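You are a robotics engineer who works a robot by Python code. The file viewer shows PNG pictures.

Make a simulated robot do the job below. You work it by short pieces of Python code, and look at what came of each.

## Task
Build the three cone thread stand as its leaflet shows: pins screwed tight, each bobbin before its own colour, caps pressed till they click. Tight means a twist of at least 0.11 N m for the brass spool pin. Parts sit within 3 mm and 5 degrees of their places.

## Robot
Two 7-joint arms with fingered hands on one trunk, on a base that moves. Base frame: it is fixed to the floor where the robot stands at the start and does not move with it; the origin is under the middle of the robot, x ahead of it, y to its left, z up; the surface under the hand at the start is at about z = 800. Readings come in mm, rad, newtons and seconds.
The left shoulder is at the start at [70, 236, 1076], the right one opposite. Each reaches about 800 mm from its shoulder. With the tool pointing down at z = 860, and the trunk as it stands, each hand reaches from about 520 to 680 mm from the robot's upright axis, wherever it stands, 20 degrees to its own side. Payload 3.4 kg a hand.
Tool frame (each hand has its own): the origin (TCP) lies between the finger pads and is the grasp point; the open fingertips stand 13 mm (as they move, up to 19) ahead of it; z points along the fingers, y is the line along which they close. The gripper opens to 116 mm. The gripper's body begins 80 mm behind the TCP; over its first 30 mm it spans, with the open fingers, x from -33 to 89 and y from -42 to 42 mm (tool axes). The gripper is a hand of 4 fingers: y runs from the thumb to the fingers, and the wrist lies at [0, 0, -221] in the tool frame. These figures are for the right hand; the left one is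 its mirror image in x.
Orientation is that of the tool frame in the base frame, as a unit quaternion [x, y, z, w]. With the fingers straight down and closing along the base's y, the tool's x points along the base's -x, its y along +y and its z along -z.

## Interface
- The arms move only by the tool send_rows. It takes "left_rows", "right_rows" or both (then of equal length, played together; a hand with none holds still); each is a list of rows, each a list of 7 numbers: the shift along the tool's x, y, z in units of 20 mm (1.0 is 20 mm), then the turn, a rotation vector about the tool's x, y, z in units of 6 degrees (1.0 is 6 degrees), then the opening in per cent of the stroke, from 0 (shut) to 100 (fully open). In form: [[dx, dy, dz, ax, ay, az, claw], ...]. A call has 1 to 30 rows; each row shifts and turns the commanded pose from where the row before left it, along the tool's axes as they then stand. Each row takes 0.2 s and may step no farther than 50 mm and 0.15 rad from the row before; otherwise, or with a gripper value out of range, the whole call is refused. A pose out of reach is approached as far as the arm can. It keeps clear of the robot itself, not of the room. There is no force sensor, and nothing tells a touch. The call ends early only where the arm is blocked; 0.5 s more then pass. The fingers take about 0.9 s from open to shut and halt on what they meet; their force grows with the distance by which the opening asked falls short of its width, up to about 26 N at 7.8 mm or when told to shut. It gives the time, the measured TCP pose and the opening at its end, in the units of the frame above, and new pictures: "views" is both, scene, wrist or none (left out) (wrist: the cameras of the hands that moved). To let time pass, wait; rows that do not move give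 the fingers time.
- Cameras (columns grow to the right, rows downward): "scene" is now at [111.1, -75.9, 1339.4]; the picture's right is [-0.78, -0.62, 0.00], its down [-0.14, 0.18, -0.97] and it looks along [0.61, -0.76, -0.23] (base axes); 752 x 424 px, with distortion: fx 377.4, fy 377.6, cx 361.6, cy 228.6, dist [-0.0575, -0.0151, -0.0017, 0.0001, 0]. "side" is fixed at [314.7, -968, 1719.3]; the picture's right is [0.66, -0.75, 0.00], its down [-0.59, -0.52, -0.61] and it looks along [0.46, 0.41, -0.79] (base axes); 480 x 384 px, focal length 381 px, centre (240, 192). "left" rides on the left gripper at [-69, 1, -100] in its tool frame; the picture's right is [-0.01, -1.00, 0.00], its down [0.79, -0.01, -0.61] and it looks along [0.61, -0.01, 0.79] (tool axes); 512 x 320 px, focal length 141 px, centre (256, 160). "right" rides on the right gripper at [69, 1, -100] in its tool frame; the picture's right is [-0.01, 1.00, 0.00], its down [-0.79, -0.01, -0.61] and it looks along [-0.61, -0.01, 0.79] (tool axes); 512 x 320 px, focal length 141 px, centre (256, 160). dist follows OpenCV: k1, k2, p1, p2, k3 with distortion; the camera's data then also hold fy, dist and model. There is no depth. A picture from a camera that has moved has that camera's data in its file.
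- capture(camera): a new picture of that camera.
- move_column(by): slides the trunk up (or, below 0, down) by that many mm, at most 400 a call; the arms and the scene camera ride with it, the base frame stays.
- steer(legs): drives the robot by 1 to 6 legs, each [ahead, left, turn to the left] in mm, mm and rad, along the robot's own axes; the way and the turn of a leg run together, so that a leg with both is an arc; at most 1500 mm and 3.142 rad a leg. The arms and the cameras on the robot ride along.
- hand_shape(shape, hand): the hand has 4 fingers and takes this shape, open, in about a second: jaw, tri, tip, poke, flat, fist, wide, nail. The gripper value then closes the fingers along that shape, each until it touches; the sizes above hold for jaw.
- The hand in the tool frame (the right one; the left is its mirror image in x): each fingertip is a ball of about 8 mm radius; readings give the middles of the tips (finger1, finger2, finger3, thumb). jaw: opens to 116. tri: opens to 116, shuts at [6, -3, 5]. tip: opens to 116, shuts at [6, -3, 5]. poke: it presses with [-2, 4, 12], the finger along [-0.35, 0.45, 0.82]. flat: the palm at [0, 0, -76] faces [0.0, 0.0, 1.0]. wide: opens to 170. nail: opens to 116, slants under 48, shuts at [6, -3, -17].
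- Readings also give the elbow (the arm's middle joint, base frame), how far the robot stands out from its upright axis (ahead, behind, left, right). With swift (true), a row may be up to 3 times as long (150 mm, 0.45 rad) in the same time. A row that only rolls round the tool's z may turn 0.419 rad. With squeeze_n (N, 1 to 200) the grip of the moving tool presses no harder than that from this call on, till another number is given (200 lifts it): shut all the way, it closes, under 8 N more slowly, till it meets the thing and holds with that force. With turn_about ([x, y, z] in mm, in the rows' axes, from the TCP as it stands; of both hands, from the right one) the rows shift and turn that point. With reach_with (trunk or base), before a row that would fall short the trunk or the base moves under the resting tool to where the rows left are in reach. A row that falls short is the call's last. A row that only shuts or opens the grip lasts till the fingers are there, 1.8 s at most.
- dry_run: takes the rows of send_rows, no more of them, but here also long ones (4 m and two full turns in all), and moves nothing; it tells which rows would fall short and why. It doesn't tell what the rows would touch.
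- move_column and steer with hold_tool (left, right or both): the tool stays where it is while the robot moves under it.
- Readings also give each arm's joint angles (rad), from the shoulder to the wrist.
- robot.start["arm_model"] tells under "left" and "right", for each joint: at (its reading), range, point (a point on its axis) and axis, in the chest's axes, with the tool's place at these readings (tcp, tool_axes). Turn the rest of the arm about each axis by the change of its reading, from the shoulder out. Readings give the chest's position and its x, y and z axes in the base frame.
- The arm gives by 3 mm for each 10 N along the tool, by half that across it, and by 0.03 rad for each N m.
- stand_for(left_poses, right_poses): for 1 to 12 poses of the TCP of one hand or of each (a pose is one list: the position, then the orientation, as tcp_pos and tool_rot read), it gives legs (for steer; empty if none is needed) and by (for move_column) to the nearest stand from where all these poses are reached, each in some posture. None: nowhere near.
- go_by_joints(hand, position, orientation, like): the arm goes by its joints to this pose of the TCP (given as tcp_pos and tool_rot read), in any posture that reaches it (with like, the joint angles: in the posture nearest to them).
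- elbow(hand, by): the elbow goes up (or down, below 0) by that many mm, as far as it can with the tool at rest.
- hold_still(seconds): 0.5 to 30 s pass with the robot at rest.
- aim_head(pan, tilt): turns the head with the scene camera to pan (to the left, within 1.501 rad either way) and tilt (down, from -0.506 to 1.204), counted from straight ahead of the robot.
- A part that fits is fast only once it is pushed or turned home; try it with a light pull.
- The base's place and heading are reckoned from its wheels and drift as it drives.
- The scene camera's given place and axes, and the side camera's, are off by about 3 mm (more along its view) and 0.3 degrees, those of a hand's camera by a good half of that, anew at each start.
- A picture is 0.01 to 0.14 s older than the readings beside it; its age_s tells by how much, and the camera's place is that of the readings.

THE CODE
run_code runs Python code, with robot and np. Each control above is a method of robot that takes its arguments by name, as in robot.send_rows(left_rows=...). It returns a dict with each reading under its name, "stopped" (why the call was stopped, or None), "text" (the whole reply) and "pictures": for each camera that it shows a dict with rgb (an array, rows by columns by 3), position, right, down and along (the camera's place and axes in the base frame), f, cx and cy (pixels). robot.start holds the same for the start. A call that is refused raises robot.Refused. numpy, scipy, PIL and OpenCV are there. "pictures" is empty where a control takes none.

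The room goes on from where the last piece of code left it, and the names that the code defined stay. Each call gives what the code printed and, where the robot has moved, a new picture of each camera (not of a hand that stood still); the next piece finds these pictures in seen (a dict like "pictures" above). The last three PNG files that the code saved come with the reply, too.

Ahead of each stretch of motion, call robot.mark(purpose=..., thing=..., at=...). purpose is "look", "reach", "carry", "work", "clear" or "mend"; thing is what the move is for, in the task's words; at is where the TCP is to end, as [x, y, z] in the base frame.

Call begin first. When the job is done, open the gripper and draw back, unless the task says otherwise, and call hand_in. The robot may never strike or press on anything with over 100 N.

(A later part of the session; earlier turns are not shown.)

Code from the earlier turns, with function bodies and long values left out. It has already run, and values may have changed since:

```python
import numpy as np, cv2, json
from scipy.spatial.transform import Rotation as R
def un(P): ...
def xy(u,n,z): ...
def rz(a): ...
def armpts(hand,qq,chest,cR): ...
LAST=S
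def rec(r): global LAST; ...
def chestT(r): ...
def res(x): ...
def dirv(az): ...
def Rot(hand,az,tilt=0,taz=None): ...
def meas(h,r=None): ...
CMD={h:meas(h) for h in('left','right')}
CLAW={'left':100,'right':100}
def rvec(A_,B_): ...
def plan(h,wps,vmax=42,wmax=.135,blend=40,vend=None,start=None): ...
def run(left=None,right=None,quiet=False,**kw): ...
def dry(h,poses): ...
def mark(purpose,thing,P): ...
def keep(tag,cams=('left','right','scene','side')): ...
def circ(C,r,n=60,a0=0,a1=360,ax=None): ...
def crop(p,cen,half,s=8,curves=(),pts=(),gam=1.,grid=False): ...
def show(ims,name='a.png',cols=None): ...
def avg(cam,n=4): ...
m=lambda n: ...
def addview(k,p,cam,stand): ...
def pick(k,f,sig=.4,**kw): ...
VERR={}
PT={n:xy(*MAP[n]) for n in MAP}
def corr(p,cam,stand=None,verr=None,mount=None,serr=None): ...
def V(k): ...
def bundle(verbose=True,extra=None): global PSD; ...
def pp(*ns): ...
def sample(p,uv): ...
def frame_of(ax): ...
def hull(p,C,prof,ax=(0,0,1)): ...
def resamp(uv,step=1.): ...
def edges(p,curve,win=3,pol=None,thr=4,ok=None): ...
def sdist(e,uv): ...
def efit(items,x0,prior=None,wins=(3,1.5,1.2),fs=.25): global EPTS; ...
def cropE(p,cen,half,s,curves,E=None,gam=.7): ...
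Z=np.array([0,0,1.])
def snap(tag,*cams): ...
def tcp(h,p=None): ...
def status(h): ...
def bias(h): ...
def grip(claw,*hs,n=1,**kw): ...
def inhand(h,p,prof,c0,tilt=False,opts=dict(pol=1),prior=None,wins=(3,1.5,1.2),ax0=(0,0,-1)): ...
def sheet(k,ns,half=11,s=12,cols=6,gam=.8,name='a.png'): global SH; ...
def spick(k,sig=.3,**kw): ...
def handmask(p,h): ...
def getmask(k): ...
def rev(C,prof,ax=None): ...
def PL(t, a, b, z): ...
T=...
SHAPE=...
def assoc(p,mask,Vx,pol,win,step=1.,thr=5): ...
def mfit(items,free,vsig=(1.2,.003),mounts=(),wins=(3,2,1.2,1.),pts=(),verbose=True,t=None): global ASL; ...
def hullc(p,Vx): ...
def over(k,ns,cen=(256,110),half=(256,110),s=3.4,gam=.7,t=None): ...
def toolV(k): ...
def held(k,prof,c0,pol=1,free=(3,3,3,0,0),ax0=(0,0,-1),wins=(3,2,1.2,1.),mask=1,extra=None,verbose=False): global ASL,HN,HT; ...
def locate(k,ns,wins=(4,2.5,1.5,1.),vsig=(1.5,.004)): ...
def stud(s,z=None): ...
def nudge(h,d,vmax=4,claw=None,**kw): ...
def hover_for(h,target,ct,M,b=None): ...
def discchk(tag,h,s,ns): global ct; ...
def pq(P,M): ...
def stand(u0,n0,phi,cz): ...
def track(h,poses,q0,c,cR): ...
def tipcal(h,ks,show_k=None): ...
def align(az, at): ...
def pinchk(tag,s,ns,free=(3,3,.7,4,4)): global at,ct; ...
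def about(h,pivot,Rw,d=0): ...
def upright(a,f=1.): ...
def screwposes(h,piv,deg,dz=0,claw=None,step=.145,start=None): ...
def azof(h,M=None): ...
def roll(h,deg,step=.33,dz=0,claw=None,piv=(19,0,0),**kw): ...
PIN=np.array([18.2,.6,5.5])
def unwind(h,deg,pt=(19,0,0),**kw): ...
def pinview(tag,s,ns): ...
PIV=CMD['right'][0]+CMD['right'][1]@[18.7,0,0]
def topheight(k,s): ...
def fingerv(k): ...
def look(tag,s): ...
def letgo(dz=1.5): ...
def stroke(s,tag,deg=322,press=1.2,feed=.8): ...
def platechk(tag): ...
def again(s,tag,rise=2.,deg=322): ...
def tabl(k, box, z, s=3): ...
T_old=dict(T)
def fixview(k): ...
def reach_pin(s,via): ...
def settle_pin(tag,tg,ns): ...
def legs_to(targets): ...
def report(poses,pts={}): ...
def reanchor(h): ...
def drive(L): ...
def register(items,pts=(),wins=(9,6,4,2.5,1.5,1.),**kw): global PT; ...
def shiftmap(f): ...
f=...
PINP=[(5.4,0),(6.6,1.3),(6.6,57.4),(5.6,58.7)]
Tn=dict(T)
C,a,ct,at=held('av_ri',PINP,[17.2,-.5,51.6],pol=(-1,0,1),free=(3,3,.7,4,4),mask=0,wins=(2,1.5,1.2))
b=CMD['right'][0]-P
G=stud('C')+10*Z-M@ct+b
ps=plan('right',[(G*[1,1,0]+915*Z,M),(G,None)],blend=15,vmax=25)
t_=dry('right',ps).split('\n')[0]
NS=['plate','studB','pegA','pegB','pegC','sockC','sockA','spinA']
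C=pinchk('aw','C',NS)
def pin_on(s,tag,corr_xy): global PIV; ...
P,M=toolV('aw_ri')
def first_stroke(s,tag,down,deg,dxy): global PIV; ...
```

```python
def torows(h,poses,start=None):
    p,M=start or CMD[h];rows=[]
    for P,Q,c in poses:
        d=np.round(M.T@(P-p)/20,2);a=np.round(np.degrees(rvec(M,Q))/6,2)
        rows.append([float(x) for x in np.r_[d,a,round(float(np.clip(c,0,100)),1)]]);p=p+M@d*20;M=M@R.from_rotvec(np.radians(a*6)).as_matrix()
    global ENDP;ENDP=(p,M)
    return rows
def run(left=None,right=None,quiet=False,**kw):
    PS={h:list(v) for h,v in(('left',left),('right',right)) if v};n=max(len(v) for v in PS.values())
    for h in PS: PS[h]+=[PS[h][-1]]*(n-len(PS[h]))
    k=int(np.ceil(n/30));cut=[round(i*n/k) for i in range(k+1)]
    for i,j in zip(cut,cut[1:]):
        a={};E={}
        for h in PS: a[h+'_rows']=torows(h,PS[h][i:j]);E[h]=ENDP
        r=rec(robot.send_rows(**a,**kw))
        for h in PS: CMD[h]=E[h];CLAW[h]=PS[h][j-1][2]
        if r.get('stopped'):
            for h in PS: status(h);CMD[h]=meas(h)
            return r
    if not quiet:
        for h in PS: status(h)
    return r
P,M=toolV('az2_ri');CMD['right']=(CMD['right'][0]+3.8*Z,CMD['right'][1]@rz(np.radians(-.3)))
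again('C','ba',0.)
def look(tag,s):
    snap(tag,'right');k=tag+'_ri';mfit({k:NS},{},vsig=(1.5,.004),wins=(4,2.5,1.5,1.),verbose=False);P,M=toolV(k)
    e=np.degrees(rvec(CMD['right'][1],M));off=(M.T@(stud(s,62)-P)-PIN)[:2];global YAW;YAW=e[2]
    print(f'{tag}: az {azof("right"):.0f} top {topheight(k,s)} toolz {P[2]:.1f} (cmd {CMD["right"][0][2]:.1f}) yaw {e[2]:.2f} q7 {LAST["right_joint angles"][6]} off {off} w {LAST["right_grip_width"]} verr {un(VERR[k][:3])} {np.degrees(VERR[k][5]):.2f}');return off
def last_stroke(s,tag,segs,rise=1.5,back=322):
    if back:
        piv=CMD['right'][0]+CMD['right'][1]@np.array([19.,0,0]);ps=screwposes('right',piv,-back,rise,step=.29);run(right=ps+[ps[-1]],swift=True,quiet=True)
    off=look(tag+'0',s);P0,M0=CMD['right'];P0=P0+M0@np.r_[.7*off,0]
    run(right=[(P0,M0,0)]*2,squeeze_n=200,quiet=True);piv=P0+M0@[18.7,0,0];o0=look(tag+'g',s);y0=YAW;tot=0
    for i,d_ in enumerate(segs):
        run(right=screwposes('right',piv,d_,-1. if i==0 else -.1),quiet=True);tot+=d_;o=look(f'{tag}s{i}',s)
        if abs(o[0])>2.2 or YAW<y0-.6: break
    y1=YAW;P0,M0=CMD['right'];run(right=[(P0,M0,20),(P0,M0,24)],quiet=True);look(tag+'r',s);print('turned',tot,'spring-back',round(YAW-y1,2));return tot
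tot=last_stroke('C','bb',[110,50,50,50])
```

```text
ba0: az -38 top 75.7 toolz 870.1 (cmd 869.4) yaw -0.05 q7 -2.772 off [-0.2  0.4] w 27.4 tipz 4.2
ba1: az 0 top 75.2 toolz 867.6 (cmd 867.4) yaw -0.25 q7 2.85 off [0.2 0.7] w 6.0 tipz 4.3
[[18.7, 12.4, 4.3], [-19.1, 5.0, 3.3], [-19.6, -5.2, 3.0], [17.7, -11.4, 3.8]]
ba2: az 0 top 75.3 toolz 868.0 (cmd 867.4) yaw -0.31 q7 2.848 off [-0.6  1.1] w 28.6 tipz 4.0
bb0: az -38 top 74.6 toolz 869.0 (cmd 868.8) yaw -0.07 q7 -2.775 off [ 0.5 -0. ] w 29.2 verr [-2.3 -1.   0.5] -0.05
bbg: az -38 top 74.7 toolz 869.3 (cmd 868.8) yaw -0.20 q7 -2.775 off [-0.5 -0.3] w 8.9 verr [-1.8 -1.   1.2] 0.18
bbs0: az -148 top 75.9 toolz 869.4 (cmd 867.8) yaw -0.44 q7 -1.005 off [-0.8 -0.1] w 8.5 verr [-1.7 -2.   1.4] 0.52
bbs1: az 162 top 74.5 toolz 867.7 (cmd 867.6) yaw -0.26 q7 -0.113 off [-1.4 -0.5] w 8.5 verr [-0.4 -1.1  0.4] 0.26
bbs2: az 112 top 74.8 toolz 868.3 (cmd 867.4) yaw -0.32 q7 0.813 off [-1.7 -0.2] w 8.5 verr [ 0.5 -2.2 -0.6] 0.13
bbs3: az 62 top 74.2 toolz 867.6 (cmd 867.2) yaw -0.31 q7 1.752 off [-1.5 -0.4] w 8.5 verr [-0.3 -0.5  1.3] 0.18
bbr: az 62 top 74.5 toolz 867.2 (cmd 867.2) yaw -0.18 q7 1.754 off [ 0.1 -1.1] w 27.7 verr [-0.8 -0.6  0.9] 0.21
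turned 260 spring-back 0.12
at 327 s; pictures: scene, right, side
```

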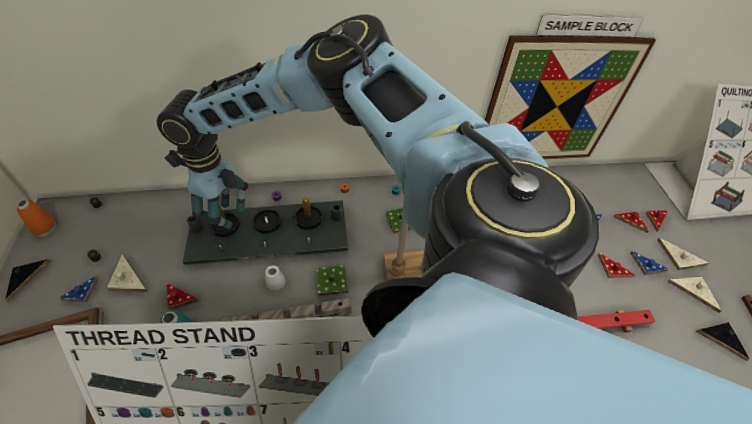

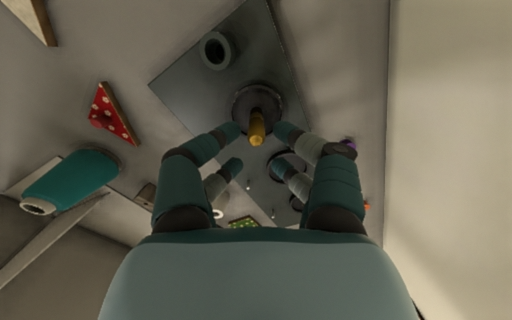

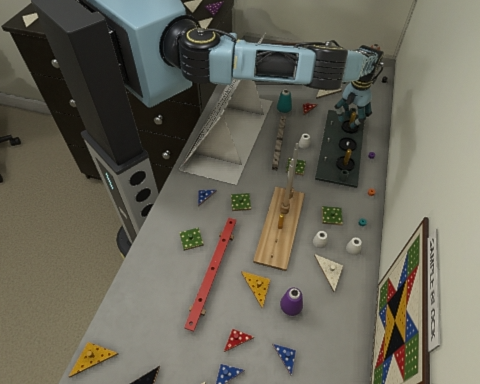

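```python
import inspect
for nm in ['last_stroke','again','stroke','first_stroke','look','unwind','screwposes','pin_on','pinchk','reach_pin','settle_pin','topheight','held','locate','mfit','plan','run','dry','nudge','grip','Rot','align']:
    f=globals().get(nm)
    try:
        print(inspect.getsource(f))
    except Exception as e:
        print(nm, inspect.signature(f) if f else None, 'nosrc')
status()
```

```text
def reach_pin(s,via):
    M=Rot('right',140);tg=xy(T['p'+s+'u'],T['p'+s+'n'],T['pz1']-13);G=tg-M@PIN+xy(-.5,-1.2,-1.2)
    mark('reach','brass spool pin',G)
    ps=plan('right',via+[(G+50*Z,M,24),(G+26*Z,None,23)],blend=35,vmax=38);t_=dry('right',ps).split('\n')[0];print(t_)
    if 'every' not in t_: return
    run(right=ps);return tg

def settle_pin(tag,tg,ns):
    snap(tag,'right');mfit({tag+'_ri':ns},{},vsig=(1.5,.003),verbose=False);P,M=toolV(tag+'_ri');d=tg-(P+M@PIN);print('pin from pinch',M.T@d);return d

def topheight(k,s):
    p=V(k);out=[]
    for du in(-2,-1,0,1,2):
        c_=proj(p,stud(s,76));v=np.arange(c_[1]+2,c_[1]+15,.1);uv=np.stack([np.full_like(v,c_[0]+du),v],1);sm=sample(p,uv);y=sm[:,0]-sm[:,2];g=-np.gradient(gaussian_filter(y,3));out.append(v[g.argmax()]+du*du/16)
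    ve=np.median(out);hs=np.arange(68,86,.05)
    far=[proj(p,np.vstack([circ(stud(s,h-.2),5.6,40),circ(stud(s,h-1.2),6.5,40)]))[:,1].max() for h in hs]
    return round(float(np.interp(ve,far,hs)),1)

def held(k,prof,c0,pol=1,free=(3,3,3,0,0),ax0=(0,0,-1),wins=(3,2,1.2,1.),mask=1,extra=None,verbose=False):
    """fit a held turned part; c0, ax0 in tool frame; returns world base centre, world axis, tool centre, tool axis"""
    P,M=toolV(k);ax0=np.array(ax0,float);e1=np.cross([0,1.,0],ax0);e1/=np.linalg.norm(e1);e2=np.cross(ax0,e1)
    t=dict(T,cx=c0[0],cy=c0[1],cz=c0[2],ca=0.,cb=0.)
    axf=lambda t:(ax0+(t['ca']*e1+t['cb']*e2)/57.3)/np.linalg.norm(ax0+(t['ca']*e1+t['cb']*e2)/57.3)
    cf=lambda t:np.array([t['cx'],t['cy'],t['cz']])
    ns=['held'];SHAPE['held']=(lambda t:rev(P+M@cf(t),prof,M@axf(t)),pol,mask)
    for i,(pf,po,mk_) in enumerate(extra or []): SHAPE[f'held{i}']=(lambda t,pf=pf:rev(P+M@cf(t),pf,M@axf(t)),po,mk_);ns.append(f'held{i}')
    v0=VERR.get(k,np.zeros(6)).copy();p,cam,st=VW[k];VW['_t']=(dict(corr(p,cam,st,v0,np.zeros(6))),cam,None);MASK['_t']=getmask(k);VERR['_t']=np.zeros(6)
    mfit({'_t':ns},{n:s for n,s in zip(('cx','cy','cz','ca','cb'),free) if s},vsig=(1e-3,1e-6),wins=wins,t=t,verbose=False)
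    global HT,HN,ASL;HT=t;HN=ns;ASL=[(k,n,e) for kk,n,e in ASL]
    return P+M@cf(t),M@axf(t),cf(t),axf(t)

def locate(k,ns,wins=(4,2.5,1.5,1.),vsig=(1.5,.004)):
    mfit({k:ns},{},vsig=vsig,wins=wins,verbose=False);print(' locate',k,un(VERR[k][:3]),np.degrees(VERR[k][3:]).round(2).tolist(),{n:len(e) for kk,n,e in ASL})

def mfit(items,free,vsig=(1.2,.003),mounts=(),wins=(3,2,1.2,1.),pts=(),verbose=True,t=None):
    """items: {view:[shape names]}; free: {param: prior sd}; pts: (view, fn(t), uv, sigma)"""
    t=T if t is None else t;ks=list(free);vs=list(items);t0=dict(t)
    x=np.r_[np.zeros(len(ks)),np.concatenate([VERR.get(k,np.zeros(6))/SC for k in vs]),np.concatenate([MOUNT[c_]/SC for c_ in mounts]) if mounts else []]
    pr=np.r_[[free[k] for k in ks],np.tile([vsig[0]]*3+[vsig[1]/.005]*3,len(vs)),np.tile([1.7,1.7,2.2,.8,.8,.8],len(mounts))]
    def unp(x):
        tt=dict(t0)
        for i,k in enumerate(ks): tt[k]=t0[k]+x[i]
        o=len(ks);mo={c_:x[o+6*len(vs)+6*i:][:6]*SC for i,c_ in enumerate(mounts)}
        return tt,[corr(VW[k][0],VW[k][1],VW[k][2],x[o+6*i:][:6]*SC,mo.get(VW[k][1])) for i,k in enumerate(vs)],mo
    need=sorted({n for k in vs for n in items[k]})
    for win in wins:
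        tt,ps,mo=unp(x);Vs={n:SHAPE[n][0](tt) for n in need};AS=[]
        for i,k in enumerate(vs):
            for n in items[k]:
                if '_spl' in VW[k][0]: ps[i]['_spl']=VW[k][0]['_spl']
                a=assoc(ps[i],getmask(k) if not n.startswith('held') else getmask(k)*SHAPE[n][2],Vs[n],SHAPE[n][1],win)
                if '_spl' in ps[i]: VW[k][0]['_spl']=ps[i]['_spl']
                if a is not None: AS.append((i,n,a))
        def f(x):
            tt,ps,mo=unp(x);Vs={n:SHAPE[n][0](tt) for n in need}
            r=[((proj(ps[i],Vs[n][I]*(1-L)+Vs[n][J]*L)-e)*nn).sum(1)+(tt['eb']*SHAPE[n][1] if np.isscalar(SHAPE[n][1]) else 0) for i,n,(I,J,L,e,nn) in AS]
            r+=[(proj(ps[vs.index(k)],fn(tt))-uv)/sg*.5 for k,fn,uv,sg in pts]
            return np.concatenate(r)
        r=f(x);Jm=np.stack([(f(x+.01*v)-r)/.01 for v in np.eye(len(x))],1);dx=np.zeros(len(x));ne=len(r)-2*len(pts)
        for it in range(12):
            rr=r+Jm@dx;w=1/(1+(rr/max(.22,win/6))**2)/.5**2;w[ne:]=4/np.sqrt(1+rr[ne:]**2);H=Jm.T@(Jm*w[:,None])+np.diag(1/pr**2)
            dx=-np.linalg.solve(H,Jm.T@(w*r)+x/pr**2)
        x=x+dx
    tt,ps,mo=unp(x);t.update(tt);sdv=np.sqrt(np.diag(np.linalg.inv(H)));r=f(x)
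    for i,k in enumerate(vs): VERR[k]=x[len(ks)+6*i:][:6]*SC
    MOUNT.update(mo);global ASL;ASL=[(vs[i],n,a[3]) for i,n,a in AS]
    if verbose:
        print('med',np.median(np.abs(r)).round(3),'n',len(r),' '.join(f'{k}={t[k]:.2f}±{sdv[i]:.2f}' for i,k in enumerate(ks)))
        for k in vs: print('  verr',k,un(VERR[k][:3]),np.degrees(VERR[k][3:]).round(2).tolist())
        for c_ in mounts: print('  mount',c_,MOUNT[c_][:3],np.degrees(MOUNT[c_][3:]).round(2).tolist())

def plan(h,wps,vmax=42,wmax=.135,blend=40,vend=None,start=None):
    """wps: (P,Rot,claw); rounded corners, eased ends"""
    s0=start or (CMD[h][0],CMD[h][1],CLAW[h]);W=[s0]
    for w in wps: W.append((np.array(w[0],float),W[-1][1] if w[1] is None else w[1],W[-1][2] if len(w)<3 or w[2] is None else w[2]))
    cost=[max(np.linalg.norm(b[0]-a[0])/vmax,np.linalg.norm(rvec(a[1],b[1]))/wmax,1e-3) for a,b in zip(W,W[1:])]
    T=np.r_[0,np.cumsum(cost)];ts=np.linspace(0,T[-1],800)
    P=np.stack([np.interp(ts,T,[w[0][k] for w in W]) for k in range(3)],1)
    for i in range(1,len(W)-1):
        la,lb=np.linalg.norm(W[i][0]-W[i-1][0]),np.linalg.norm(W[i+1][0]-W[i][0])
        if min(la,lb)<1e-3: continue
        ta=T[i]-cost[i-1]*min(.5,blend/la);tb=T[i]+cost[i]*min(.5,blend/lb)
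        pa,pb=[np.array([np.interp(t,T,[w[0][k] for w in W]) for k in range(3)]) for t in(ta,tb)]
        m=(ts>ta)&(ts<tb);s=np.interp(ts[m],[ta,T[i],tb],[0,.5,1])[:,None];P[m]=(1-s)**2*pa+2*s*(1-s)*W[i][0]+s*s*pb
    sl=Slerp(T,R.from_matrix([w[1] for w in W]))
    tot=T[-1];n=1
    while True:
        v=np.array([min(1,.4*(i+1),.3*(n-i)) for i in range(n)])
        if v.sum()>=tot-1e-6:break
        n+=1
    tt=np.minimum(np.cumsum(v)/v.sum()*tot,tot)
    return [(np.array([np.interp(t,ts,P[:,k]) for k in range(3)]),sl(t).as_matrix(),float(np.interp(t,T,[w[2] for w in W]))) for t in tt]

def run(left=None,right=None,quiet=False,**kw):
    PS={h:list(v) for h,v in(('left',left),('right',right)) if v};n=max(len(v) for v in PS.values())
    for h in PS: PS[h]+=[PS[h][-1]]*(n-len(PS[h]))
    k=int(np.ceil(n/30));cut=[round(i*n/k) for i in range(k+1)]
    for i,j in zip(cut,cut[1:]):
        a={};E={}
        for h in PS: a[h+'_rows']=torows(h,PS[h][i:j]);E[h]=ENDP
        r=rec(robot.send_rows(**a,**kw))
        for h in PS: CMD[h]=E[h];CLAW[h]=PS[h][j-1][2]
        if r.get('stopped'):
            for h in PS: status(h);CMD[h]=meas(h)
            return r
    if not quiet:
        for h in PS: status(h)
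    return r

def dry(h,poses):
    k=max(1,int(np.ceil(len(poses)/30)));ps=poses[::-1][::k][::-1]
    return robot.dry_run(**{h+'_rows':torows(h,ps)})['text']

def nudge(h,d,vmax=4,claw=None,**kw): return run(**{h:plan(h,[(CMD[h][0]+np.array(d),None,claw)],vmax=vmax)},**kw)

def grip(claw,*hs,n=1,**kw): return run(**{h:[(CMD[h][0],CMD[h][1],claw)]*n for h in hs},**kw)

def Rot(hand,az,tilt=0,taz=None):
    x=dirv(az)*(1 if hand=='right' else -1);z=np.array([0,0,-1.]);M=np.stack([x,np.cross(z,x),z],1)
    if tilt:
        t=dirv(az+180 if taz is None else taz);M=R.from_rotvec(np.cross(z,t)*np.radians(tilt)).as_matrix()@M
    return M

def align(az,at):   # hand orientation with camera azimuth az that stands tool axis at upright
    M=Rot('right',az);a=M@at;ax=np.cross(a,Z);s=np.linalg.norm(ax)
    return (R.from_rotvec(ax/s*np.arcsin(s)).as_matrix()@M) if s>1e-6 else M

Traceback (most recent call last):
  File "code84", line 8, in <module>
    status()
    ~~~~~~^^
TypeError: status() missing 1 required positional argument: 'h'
at 327 s; pictures: none, as the robot has not moved
```

```python
status('right')
```

```text
right tcp [ 904.3 1089.5  866.1] err [-0.5 -1.7 -1. ] rot err [-0.03, -0.11, 0.02] w 27.7 elbow [ 638.8  982.1 1209.9] q [1.52, 0.85, -1.99, 1.14, 1.74, -1.14, 1.75] chest 1232.1
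at 327 s; pictures: none, as the robot has not moved
```

```python
mark('work','brass spool pin',CMD['right'][0])
last_stroke('C','c7',[25,25],back=0)
show([over('c7r_ri',NS,s=2)],'c.png')
```

```text
c70: az 62 top 74.5 toolz 867.2 (cmd 867.2) yaw -0.18 q7 1.754 off [ 0.1 -1.1] w 27.7 verr [-0.8 -0.6  0.9] 0.20
c7g: az 62 top 74.4 toolz 867.3 (cmd 867.2) yaw -0.20 q7 1.756 off [ 0.2 -0.4] w 6.7 verr [-0.8 -0.9  0.5] 0.13
c7s0: az 37 top 74.3 toolz 865.8 (cmd 866.2) yaw -0.49 q7 2.206 off [-0.2 -0. ] w 7.3 verr [-0.2 -1.1 -1. ] 0.11
c7s1: az 12 top 73.9 toolz 865.6 (cmd 866.0) yaw -0.47 q7 2.649 off [-0.9  0.4] w 7.6 verr [-1.2 -1.5  0. ] 0.31
c7r: az 12 top 73.9 toolz 865.2 (cmd 866.0) yaw -0.15 q7 2.653 off [0.3 1.2] w 28.6 verr [-1.1 -0.8 -0. ] 0.16
turned 50 spring-back 0.32
at 333 s; pictures: scene, right, side, c.png
```

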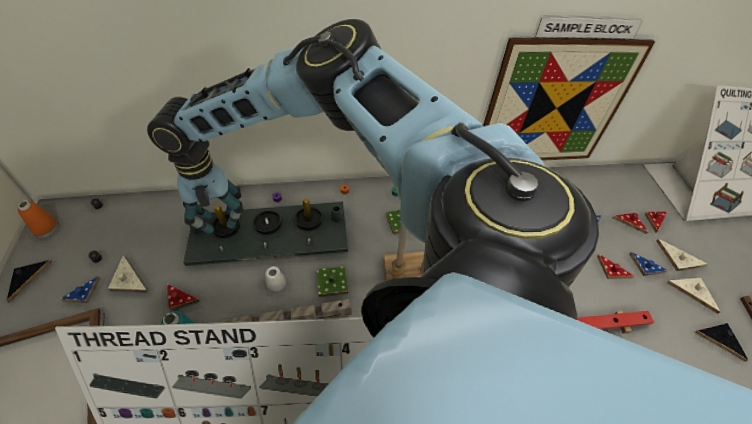

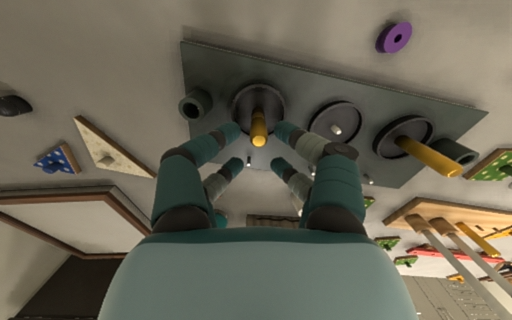

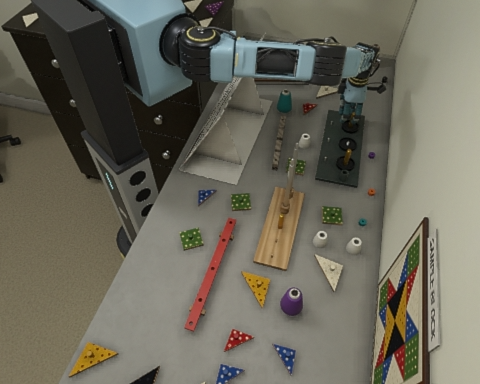

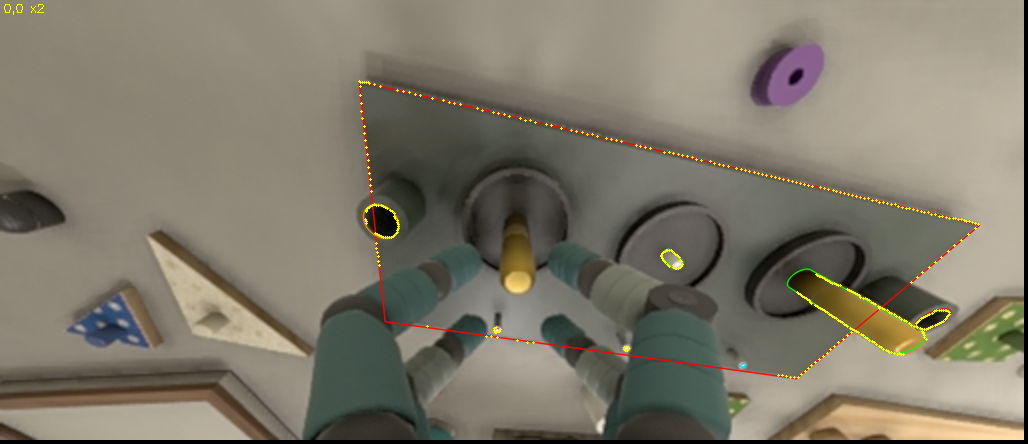

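```python
def handsph(h,claw):
    sx=1 if h=='right' else -1;ty=8+.58*claw;S=[]
    def cap(a,b,ra,rb,n=5):
        for t in np.linspace(0,1,n): S.append((*(np.array(a,float)*(1-t)+np.array(b,float)*t),ra+(rb-ra)*t))
    for x in(19,-19):
        for s in(1,-1):
            k=(x,s*(44+.33*ty),-48);cap((x,s*ty,5),k,8,13,7);cap(k,(x,s*30,-90),13,13,4)
    for x in(-18,0,18):
        for y in(-27,0,27):
            for z in(-92,-110): S.append((x,y,z,17))
    for x in(45,60,72):
        for y in(-8,8):
            for z in(-95,-112): S.append((sx*x,y,z,18))
    for y in(-12,12): S.append((-sx*39,y,-137,16))
    cap((0,0,-135),(0,0,-221),38,55,4)
    return np.array(S)
def segd(P,a,b):
    d=b-a;t=np.clip((P-a)@d/(d@d+1e-9),0,1);return np.linalg.norm(P-a-t[:,None]*d,axis=1)
OB={}
def obs_update():
    for n_ in('rod1','rod2'):
        if n_ in PT and n_ not in DONE_: q=un(PT[n_]);OB[n_]=(xy(q[0],q[1],810),xy(q[0],q[1],1026),6.5)
DONE_=set();obs_update()
for s in 'AC': OB['pin'+s]=(stud(s,20),stud(s,68),6.5)
def clear(h,poses,skip=(),top=4):
    best={}
    for i,(P,M,c_) in enumerate(poses):
        S=handsph(h,c_);W=P+S[:,:3]@M.T
        for n_,(a,b,r) in OB.items():
            if n_ in skip: continue
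            d=segd(W,a,b)-S[:,3]-r;j=d.argmin()
            if n_ not in best or d[j]<best[n_][0]: best[n_]=(round(float(d[j]),1),i,S[j,:3].round().tolist())
        d=(1233-(W-xy(0,0,0))@dirv(0))-S[:,3];j=d.argmin()
        if 'wall' not in best or d[j]<best['wall'][0]: best['wall']=(round(float(d[j]),1),i,S[j,:3].round().tolist())
    print(' clear',sorted(best.items(),key=lambda kv:kv[1][0])[:top])
print({k:un(v).tolist() for k,v in PT.items()});print({k:round(v,1) for k,v in T.items() if k.startswith('p')})
P0,M0=CMD['right']
via=[(P0+68*Z,None,24),(xy(700,1100,945),Rot('right',80),24),(xy(440,1085,945),Rot('right',140),24),(xy(415,1010,935),Rot('right',140),24)]
M=Rot('right',140);tg=xy(T['p1u'],T['p1n'],T['pz1']-13);G=tg-M@PIN+xy(-.5,-1.2,-1.2)
ps=plan('right',via+[(G+50*Z,M,24),(G+26*Z,None,23)],blend=35,vmax=38);print(len(ps));clear('right',ps);print(dry('right',ps))
```

```text
{'cap1': [1185.8913327104115, 1044.1604890080864, 817.507775927078], 'cap2': [1234.429967731748, 1195.0250876837567, 817.5008935522878], 'orange': [1338.0940534073231, 1135.0647759252072, 884.023834002614], 'bp': [816.9772689517947, 1181.227546465584, 811.1400841571282], 'bo': [662.6674283286756, 1192.2383796731347, 811.2227668306468], 'bt': [545.5779042320717, 1176.9900017664158, 811.1820870407904], 'w2': [451.01789456933716, 1071.591576270248, 837.8329163971961], 'w3': [455.5549994284677, 1162.3708403917767, 837.8959962716208], 'purple': [249.00180966785663, 1032.6349995870348, 884.0191538668349], 'pin1': [457.82900822058906, 955.9081858118889, 872.1342126084106], 'pin2': [410.20484702459464, 955.8027249092286, 872.2373069589513], 'pin3': [362.6299954111602, 956.1200667959101, 872.2004069769264], 'rod1': [575.1466461472254, 956.06402584514, 1030.9048281505484], 'rod2': [516.6246815638456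, 956.2948623663143, 1030.7835021756284], 'bar1': [430.82565818215403, 820.8970489075609, 819.6072619431462], 'bar3': [283.0008565097496, 818.3965429815859, 819.6178459583477], 'bar5': [134.98693678771426, 815.2629965179959, 819.5996979985814], 'sockC': [971.4881768525182, 1095.4575765042914, 843.6901378172041], 'sockA': [675.1218754532351, 1095.3787078739074, 843.5811714085701], 'studA': [735.3454580450693, 1095.6070235126715, 829.9328547183841], 'studB': [823.2978865186054, 1095.4123651913417, 830.0448640526495], 'studC': [911.2383181325184, 1095.2273198727532, 830.0957332919126], 'pegA': [735.8810996946363, 1032.7759690032608, 829.660568156585], 'pegB': [823.6675268670647, 1032.6792218533114, 829.5865241515113], 'pegC': [911.4468606805424, 1032.57228785496, 829.6560480182175], 'leafL': [996.939387748561, 765.1851239421528, 1063.4552586706636], 'dresser': [951.1760193889927, 534.6488482982696, 943.673611137377], 'tcorner': [1395.163829952275, 1228.324359716697, 803.8479863211855], 'plateFA': [658.6562520965734, 1015.2485792336587, 803.8549684605174], 'h1': [1237.4701270304633, 1134.3890484742967, 802.1486581742164], 'h2': [1063.5594888512228, 1165.0586043634778, 802.1394954962445], 'w1': [809.5717455075635, 961.1889258348889, 837.8740698988777], 'teal': [959.2184216668817, 857.9553844304487, 884.0266207928478], 'pFA': [659.3175982562021, 1014.1211585659186, 812.0296959604581], 'pBA': [659.9351213486314, 1141.4687676397427, 812.0136291124062], 'pBC': [987.7754547159892, 1141.5571709097346, 811.9793948282775], 'pFC': [986.7631969096769, 1013.5512177091223, 812.0163342116281], 'h3': [226.06747827941697, 1131.4131022312004, 802.12038583708], 'bar2': [370.7364633708625, 820.0590036065782, 819.6034673331687], 'bar4': [195.32068771610213, 816.4791611349358, 819.6062480708132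], 'rk1': [596.940484182981, 999.9705576982947, 813.3813010868915], 'rk2': [338.3880673874735, 1000.9211906422789, 813.3811846050195], 'rk3': [337.9614333263523, 913.9348646004576, 813.4033223293567]}
{'pu': np.float64(831.9), 'pn': np.float64(1099.1), 'pyaw': np.float64(-1.4), 'pL': np.float64(163.1), 'pF': np.float64(82.2), 'pB': np.float64(45.9), 'pH': np.float64(12.4), 'p1u': np.float64(457.5), 'p1n': np.float64(956.7), 'p2u': np.float64(409.5), 'p2n': np.float64(956.7), 'p3u': np.float64(361.6), 'p3n': np.float64(956.8), 'pR': np.float64(6.7), 'pz0': np.float64(812.9), 'pz1': np.float64(871.2)}
25
 clear [('pinC', (6.9, 0, [19.0, 22.0, 5.0])), ('rod2', (13.8, 22, [72.0, 8.0, -95.0])), ('pinA', (53.4, 7, [-19.0, 22.0, 5.0])), ('wall', (61.3, 2, [72.0, 8.0, -95.0]))]
every row is in reach
right fingertips at the last pose, as now bent (base frame): [[835.0, -680.0, 883.0], [824.0, -716.0, 883.0], [783.0, -705.0, 882.0], [793.0, -669.0, 883.0]]
at 333 s; pictures: scene, side
```

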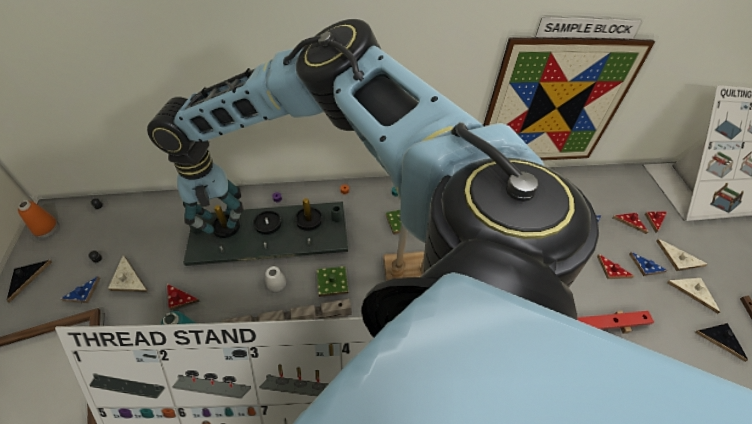

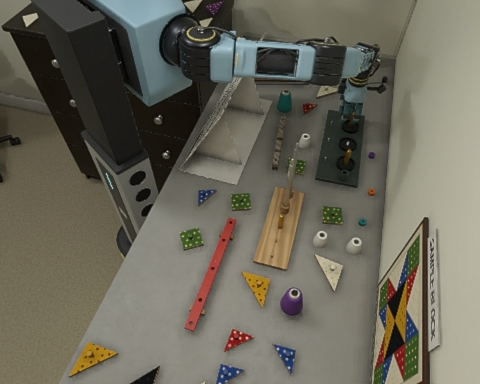

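```python
def chestnow():
    c=np.array(LAST['chest position'],float);ks=[k for k in LAST if k.startswith('chest')];return c,ks
print(chestnow())
clear('right',[(G,M,23),(G,M,0)])
```

```text
(array([ 785.1, -165.5, 1237. ]), ['chest position', 'chest axes'])
 clear [('rod2', (14.5, 1, [60.0, 8.0, -95.0])), ('rod1', (61.7, 0, [72.0, 8.0, -95.0])), ('wall', (203.6, 0, [-19.0, 51.0, -48.0])), ('pinA', (256.4, 0, [19.0, 51.0, -48.0]))]
at 333 s; pictures: none, as the robot has not moved
```

```python
def armclear(h,poses):
    c_,cR=chestT(LAST);tr=track(h,poses,LAST[h+'_joint angles'],c_,cR);best={}
    for i,(qq,e,el) in enumerate(tr):
        A=armpts(h,qq,c_,cR);W=np.vstack([A[0]+(A[1]-A[0])*t for t in np.linspace(0,1,8)]+[A[1]+(A[2]-A[1])*t for t in np.linspace(0,1,8)])
        ob=dict(OB,leaf=(xy(575,760,1063),xy(1000,765,1063),2))
        for n_,(a,b,r) in ob.items():
            d=segd(W,a,b)-55-r;j=d.argmin()
            if n_ not in best or d[j]<best[n_][0]: best[n_]=(round(float(d[j])),i,int(j))
    print(' arm',sorted(best.items(),key=lambda kv:kv[1][0])[:3],'max ik err',np.max([np.max(np.abs(t_[1])) for t_ in tr]).round(2),'end q',np.round(tr[-1][0],2).tolist(),'elbow',tr[-1][2])
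    return min(v[0] for v in best.values())
m_=armclear('right',ps+[(G,M,23)])
if m_>15:
    tg=reach_pin('1',via);d=settle_pin('p1a',tg,['pin1']);show([over('p1a_ri',['pin1'],s=2)],'c.png')
```

```text
Traceback (most recent call last):
  File "code89", line 11, in <module>
    m_=armclear('right',ps+[(G,M,23)])
  File "code89", line 2, in armclear
    c_,cR=chestT(LAST);tr=track(h,poses,LAST[h+'_joint angles'],c_,cR);best={}
                          ~~~~~^^^^^^^^^^^^^^^^^^^^^^^^^^^^^^^^^^^^^^^
  File "code49", line 13, in track
    for P,M in poses: qq,e=ik(h,P,M,qq,c,cR);out.append((qq,e,un(armpts(h,qq,c,cR)[1])))
        ^^^
ValueError: too many values to unpack (expected 2)
at 333 s; pictures: none, as the robot has not moved
```

```python
_track=track
def track(h,poses,q0,c,cR): return _track(h,[p[:2] for p in poses],q0,c,cR)
m_=armclear('right',ps+[(G,M,23)])
if m_>15:
    tg=reach_pin('1',via);d=settle_pin('p1a',tg,['pin1']);show([over('p1a_ri',['pin1'],s=2)],'c.png')
```

```text
arm [('rod2', (32, 25, 15)), ('rod1', (82, 25, 15)), ('leaf', (114, 0, 2))] max ik err 0.0 end q [1.34, 2.47, -2.08, 2.15, 1.35, -0.93, -0.16] elbow [ 308.8  769.3 1269.6]
every row is in reach
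right tcp [441.5 966.8 886.8] err [-3.4 -2.3 -1.8] rot err [-0.12, -0.05, -0.21] w 28.9 elbow [ 326.3  788.5 1328.3] q [1.0, 2.46, -1.89, 2.22, 1.54, -0.76, -0.17] chest 1229.6
pin from pinch [ 0.1  4.7 24.9]
at 339 s; pictures: scene, right, side, c.png
```

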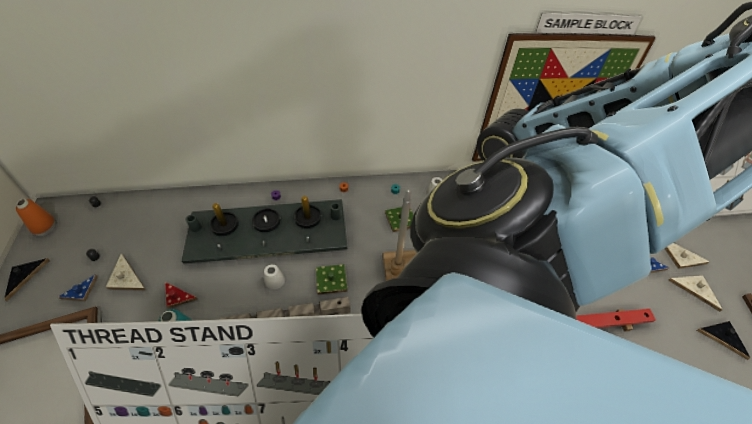

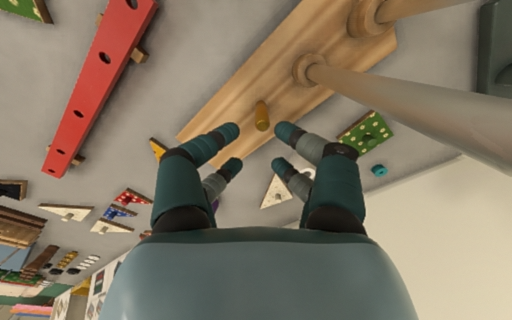

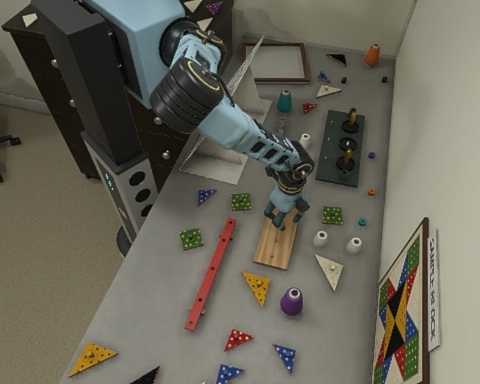

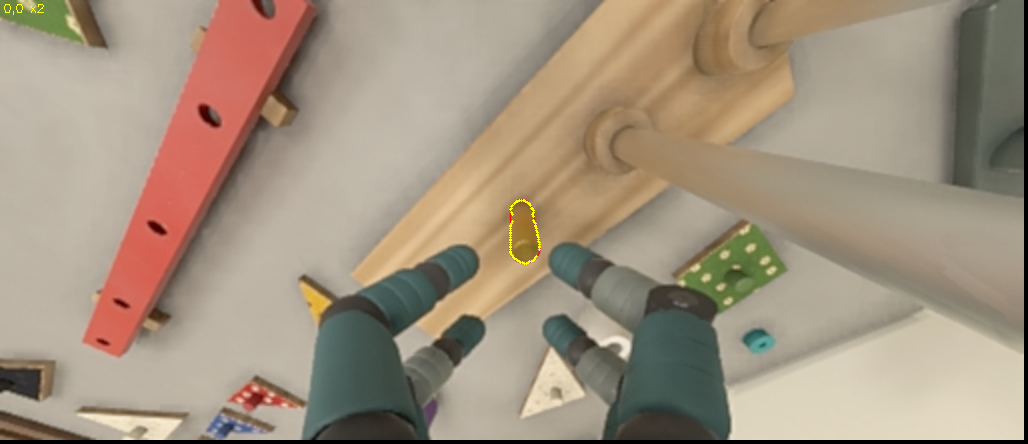

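```python
G2=CMD['right'][0]+d
mark('reach','brass spool pin',G2)
ps=plan('right',[(CMD['right'][0]+d*[1,1,.3],None,23),(G2,None,22)],vmax=12,blend=6);print(dry('right',ps).split('\n')[0])
run(right=ps);d=settle_pin('p1b',tg,['pin1']);show([over('p1b_ri',['pin1'],s=2)],'c.png')
print([ (j['range']) for j in robot.start['arm_model']['right']['joints']] if 'joints' in robot.start['arm_model']['right'] else robot.start['arm_model']['right'].keys())
```

```text
every row is in reach
right tcp [448.2 970.7 862.5] err [-0.4 -1.5 -1.1] rot err [-0.16, 0.02, -0.04] w 25.3 elbow [ 333.1  809.8 1318.2] q [1.01, 2.37, -1.95, 2.17, 1.48, -0.71, -0.1] chest 1229.6
pin from pinch [-0.7 -2.4  0.1]
dict_keys(['at', 'range', 'point', 'axis', 'slides', 'tcp', 'tool_axes'])
at 341 s; pictures: scene, right, side, c.png
```

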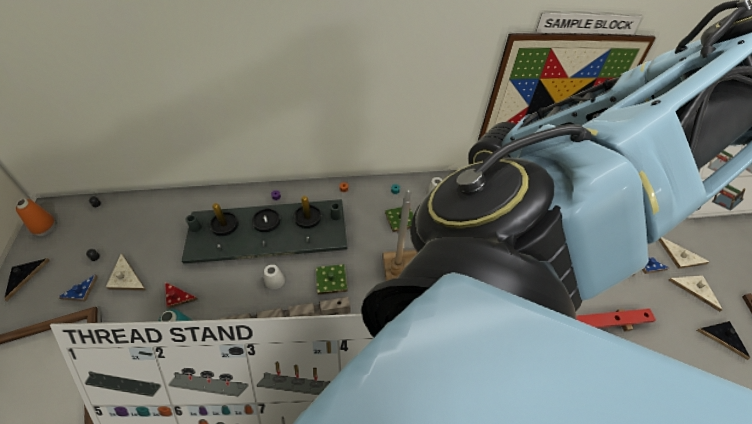

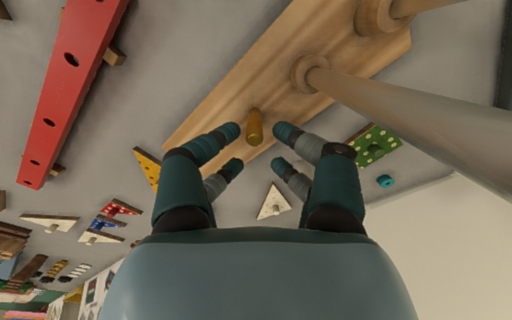

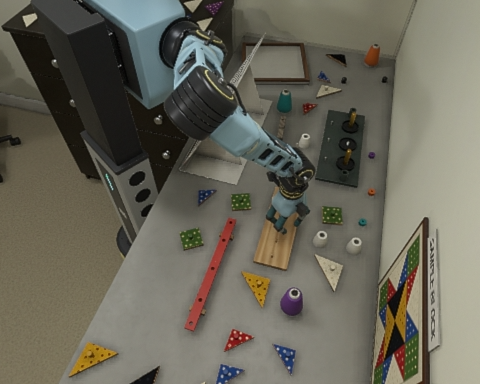

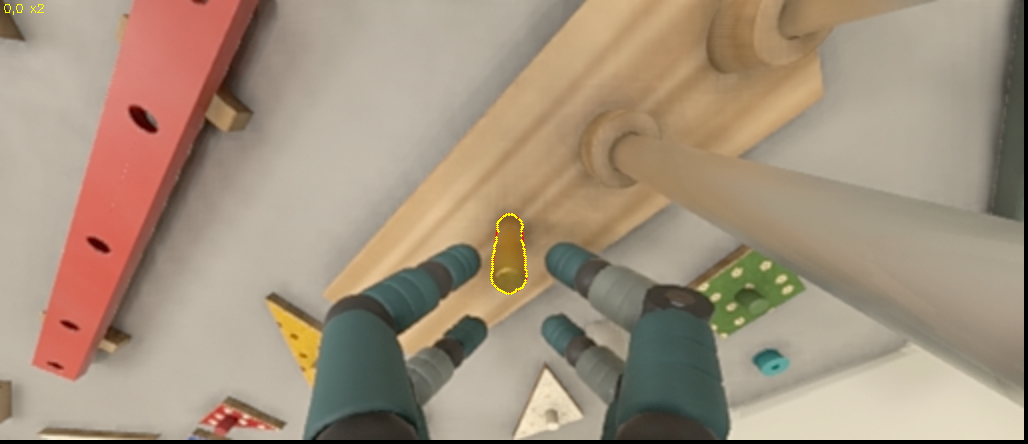

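```python
P0,M0=CMD['right'];P1=P0+d*[.9,.9,0]
run(right=[(P1,M0,19),(P1,M0,19),(P1,M0,0),(P1,M0,0)],squeeze_n=18)
d2=settle_pin('p1c',tg,['pin1'])
mark('carry','brass spool pin',P1+28*Z)
run(right=plan('right',[(P1+28*Z,None,0)],vmax=9))
snap('p1d','right');print('ct before',ct,at)
ct=np.array([18.2,.6,5.5+45.7]);at=np.array([0,0,-1.])
C,a,ct,at=held('p1d_ri',PINP,ct,pol=(-1,0,1),free=(3,3,.7,4,4),mask=0,wins=(2,1.5,1.2),ax0=at);print(un(C),ct,np.degrees(at[:2]))
p=V('p1d_ri');show([crop(p,(256,120),(36,40),10,gam=.7),cropE(p,(256,120),(36,40),10,[hullc(p,SHAPE['held'][0](HT))],ASL[0][2],.7)],'c.png')
```

```text
right tcp [444.7 970.4 861.7] err [-1.8 -0.9 -1.8] rot err [-0.06, -0.01, -0.06] w 7.1 elbow [ 331.6  805.6 1317.5] q [1.0, 2.37, -1.95, 2.17, 1.48, -0.7, -0.11] chest 1229.6
pin from pinch [ 0.2 -0.2 -1.1]
right tcp [445.2 971.2 889.2] err [-1.3 -0.1 -2.3] rot err [-0.0, 0.06, -0.13] w 7.5 elbow [ 329.1  794.1 1334.9] q [0.98, 2.46, -1.87, 2.22, 1.56, -0.76, -0.17] chest 1229.6
ct before [16.7  0.3 51.5] [-0.  0. -1.]
[456.2 957.3 838. ] [17.6 -0.4 51.3] [0.1 0.2]
at 344 s; pictures: scene, right, side, c.png
```

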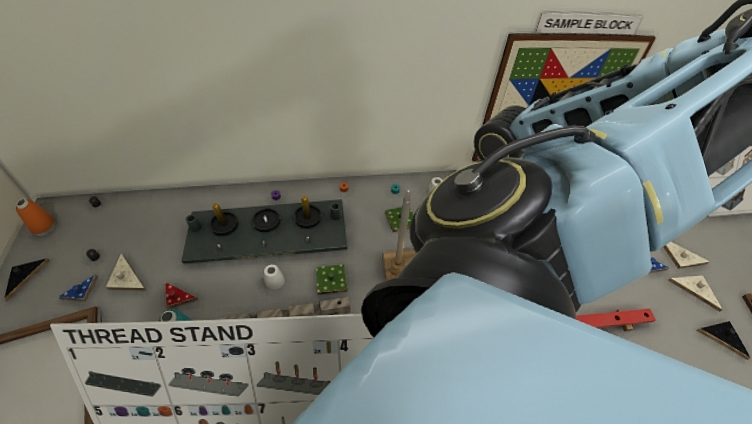

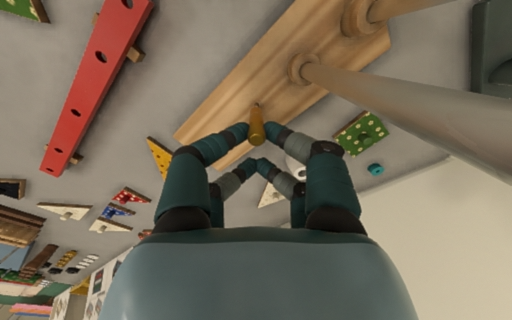

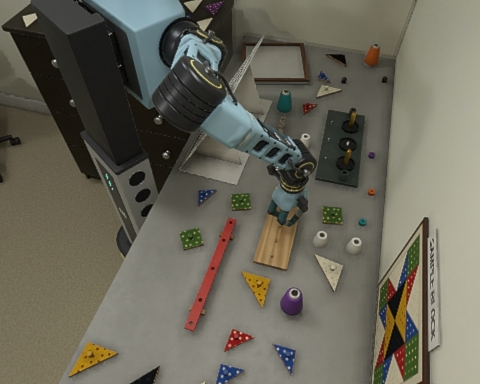

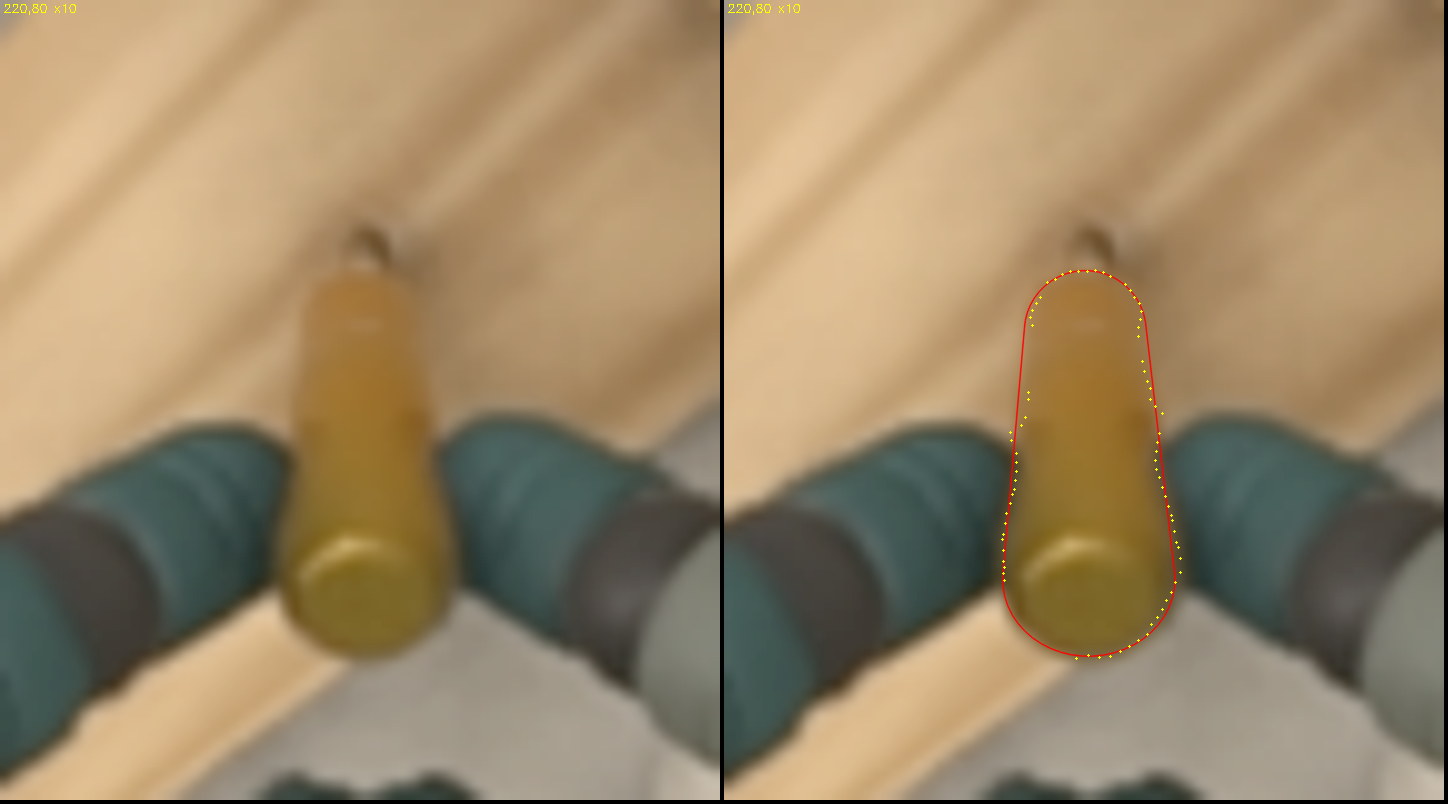

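```python
SHAPE['spinC']=(lambda t:SHAPE['spinA'][0](t)+PL(t,t['gs'] if 'gs' in t else 87.8,0,0)-PL(t,-(t['gs'] if 'gs' in t else 87.8),0,0),)+tuple(SHAPE['spinA'][1:])
print(un(SHAPE['spinC'][0](T).mean(0)),un(stud('C')))
NS=['plate','pegA','pegB','pegC','sockC','sockA','spinA','spinC']
def toB(az):
    M=align(az,at);G=stud('B')+9*Z-M@(ct+[1,0,0])
    return plan('right',[(xy(425,1000,925),None,0),(xy(440,1085,950),Rot('right',160),0),(xy(640,1100,950),Rot('right',230),0),(G+50*Z,M,0),(G,M,0)],blend=35,vmax=36),G
ps,G=toB(315);print(len(ps));clear('right',ps);armclear('right',ps);print(dry('right',ps))
```

```text
[ 919.7 1097.   855.8] [ 919.6 1097.   829.7]
28
 clear [('rod2', (10.4, 1, [72.0, 8.0, -95.0])), ('pinC', (41.7, 27, [-19.0, -21.0, -13.0])), ('rod1', (53.8, 10, [72.0, 8.0, -95.0])), ('pinA', (55.2, 20, [19.0, -8.0, 5.0]))]
 arm [('rod2', (64, 0, 15)), ('rod1', (86, 27, 9)), ('leaf', (97, 27, 2))] max ik err 0.0 end q [1.13, 1.11, -1.33, 1.41, 1.4, -1.39, -2.62] elbow [ 566.4  981.5 1173.2]
every row is in reach
right fingertips at the last pose, as now bent (base frame): [[1204.0, -645.0, 885.0], [1224.0, -611.0, 885.0], [1233.0, -615.0, 885.0], [1226.0, -652.0, 885.0]]
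at 344 s; pictures: scene, side
```

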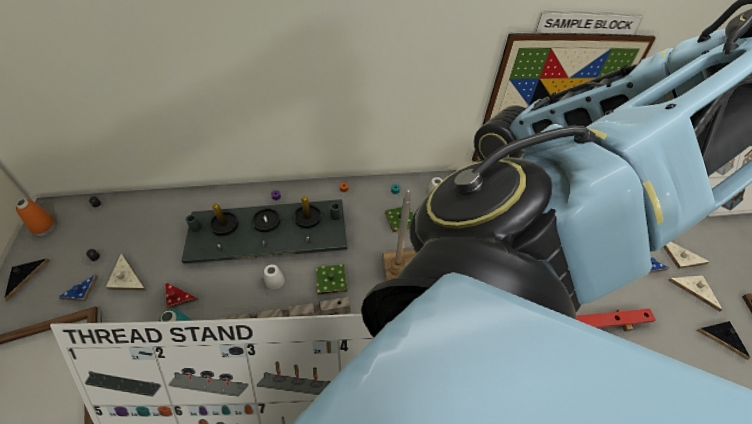

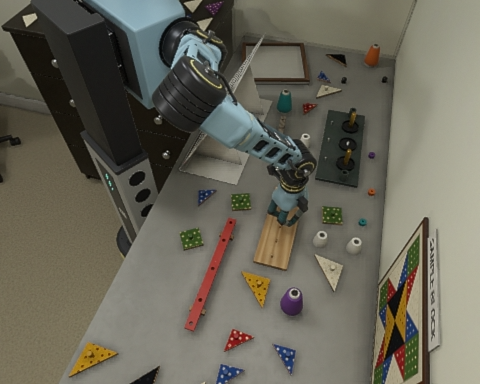

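```python
def toB(az):
    M=align(az,at);G=stud('B')+9*Z-M@(ct+[1,0,0])
    return plan('right',[(xy(412,1005,928),None,0),(xy(430,1085,950),Rot('right',160),0),(xy(640,1100,950),Rot('right',230),0),(G+50*Z,M,0),(G,M,0)],blend=35,vmax=36),G
ps,G=toB(319);clear('right',ps);t_=dry('right',ps).split('\n')[0];print(t_)
if 'every' in t_:
    mark('carry','brass spool pin',G);run(right=ps)
    C=pinchk('b1','B',NS)
```

```text
clear [('rod2', (12.9, 0, [72.0, 8.0, -95.0])), ('pinC', (43.0, 28, [-19.0, -21.0, -13.0])), ('rod1', (55.2, 11, [72.0, 8.0, -95.0])), ('pinA', (55.4, 21, [19.0, -8.0, 5.0]))]
every row is in reach
right tcp [ 844.5 1083.2  890.2] err [ 0.4 -1.5  0.2] rot err [-0.0, -0.14, 0.23] w 7.6 elbow [ 562.3  982.8 1172.8] q [1.12, 1.13, -1.32, 1.46, 1.4, -1.4, -2.66] chest 1226.9
 locate b1_ri [-1.2 -0.1 -0.5] [0.03, 0.06, -0.02] {'plate': 80, 'pegA': 12, 'spinA': 74}
pin [ 832.  1096.4  838.3] [17.4 -0.6 51.4] [-0.1  0.2] world tilt [ 0.1 -0. ] to go [-0.2  2.7 -8.6]
at 351 s; pictures: scene, right, side, b.png, a.png
```

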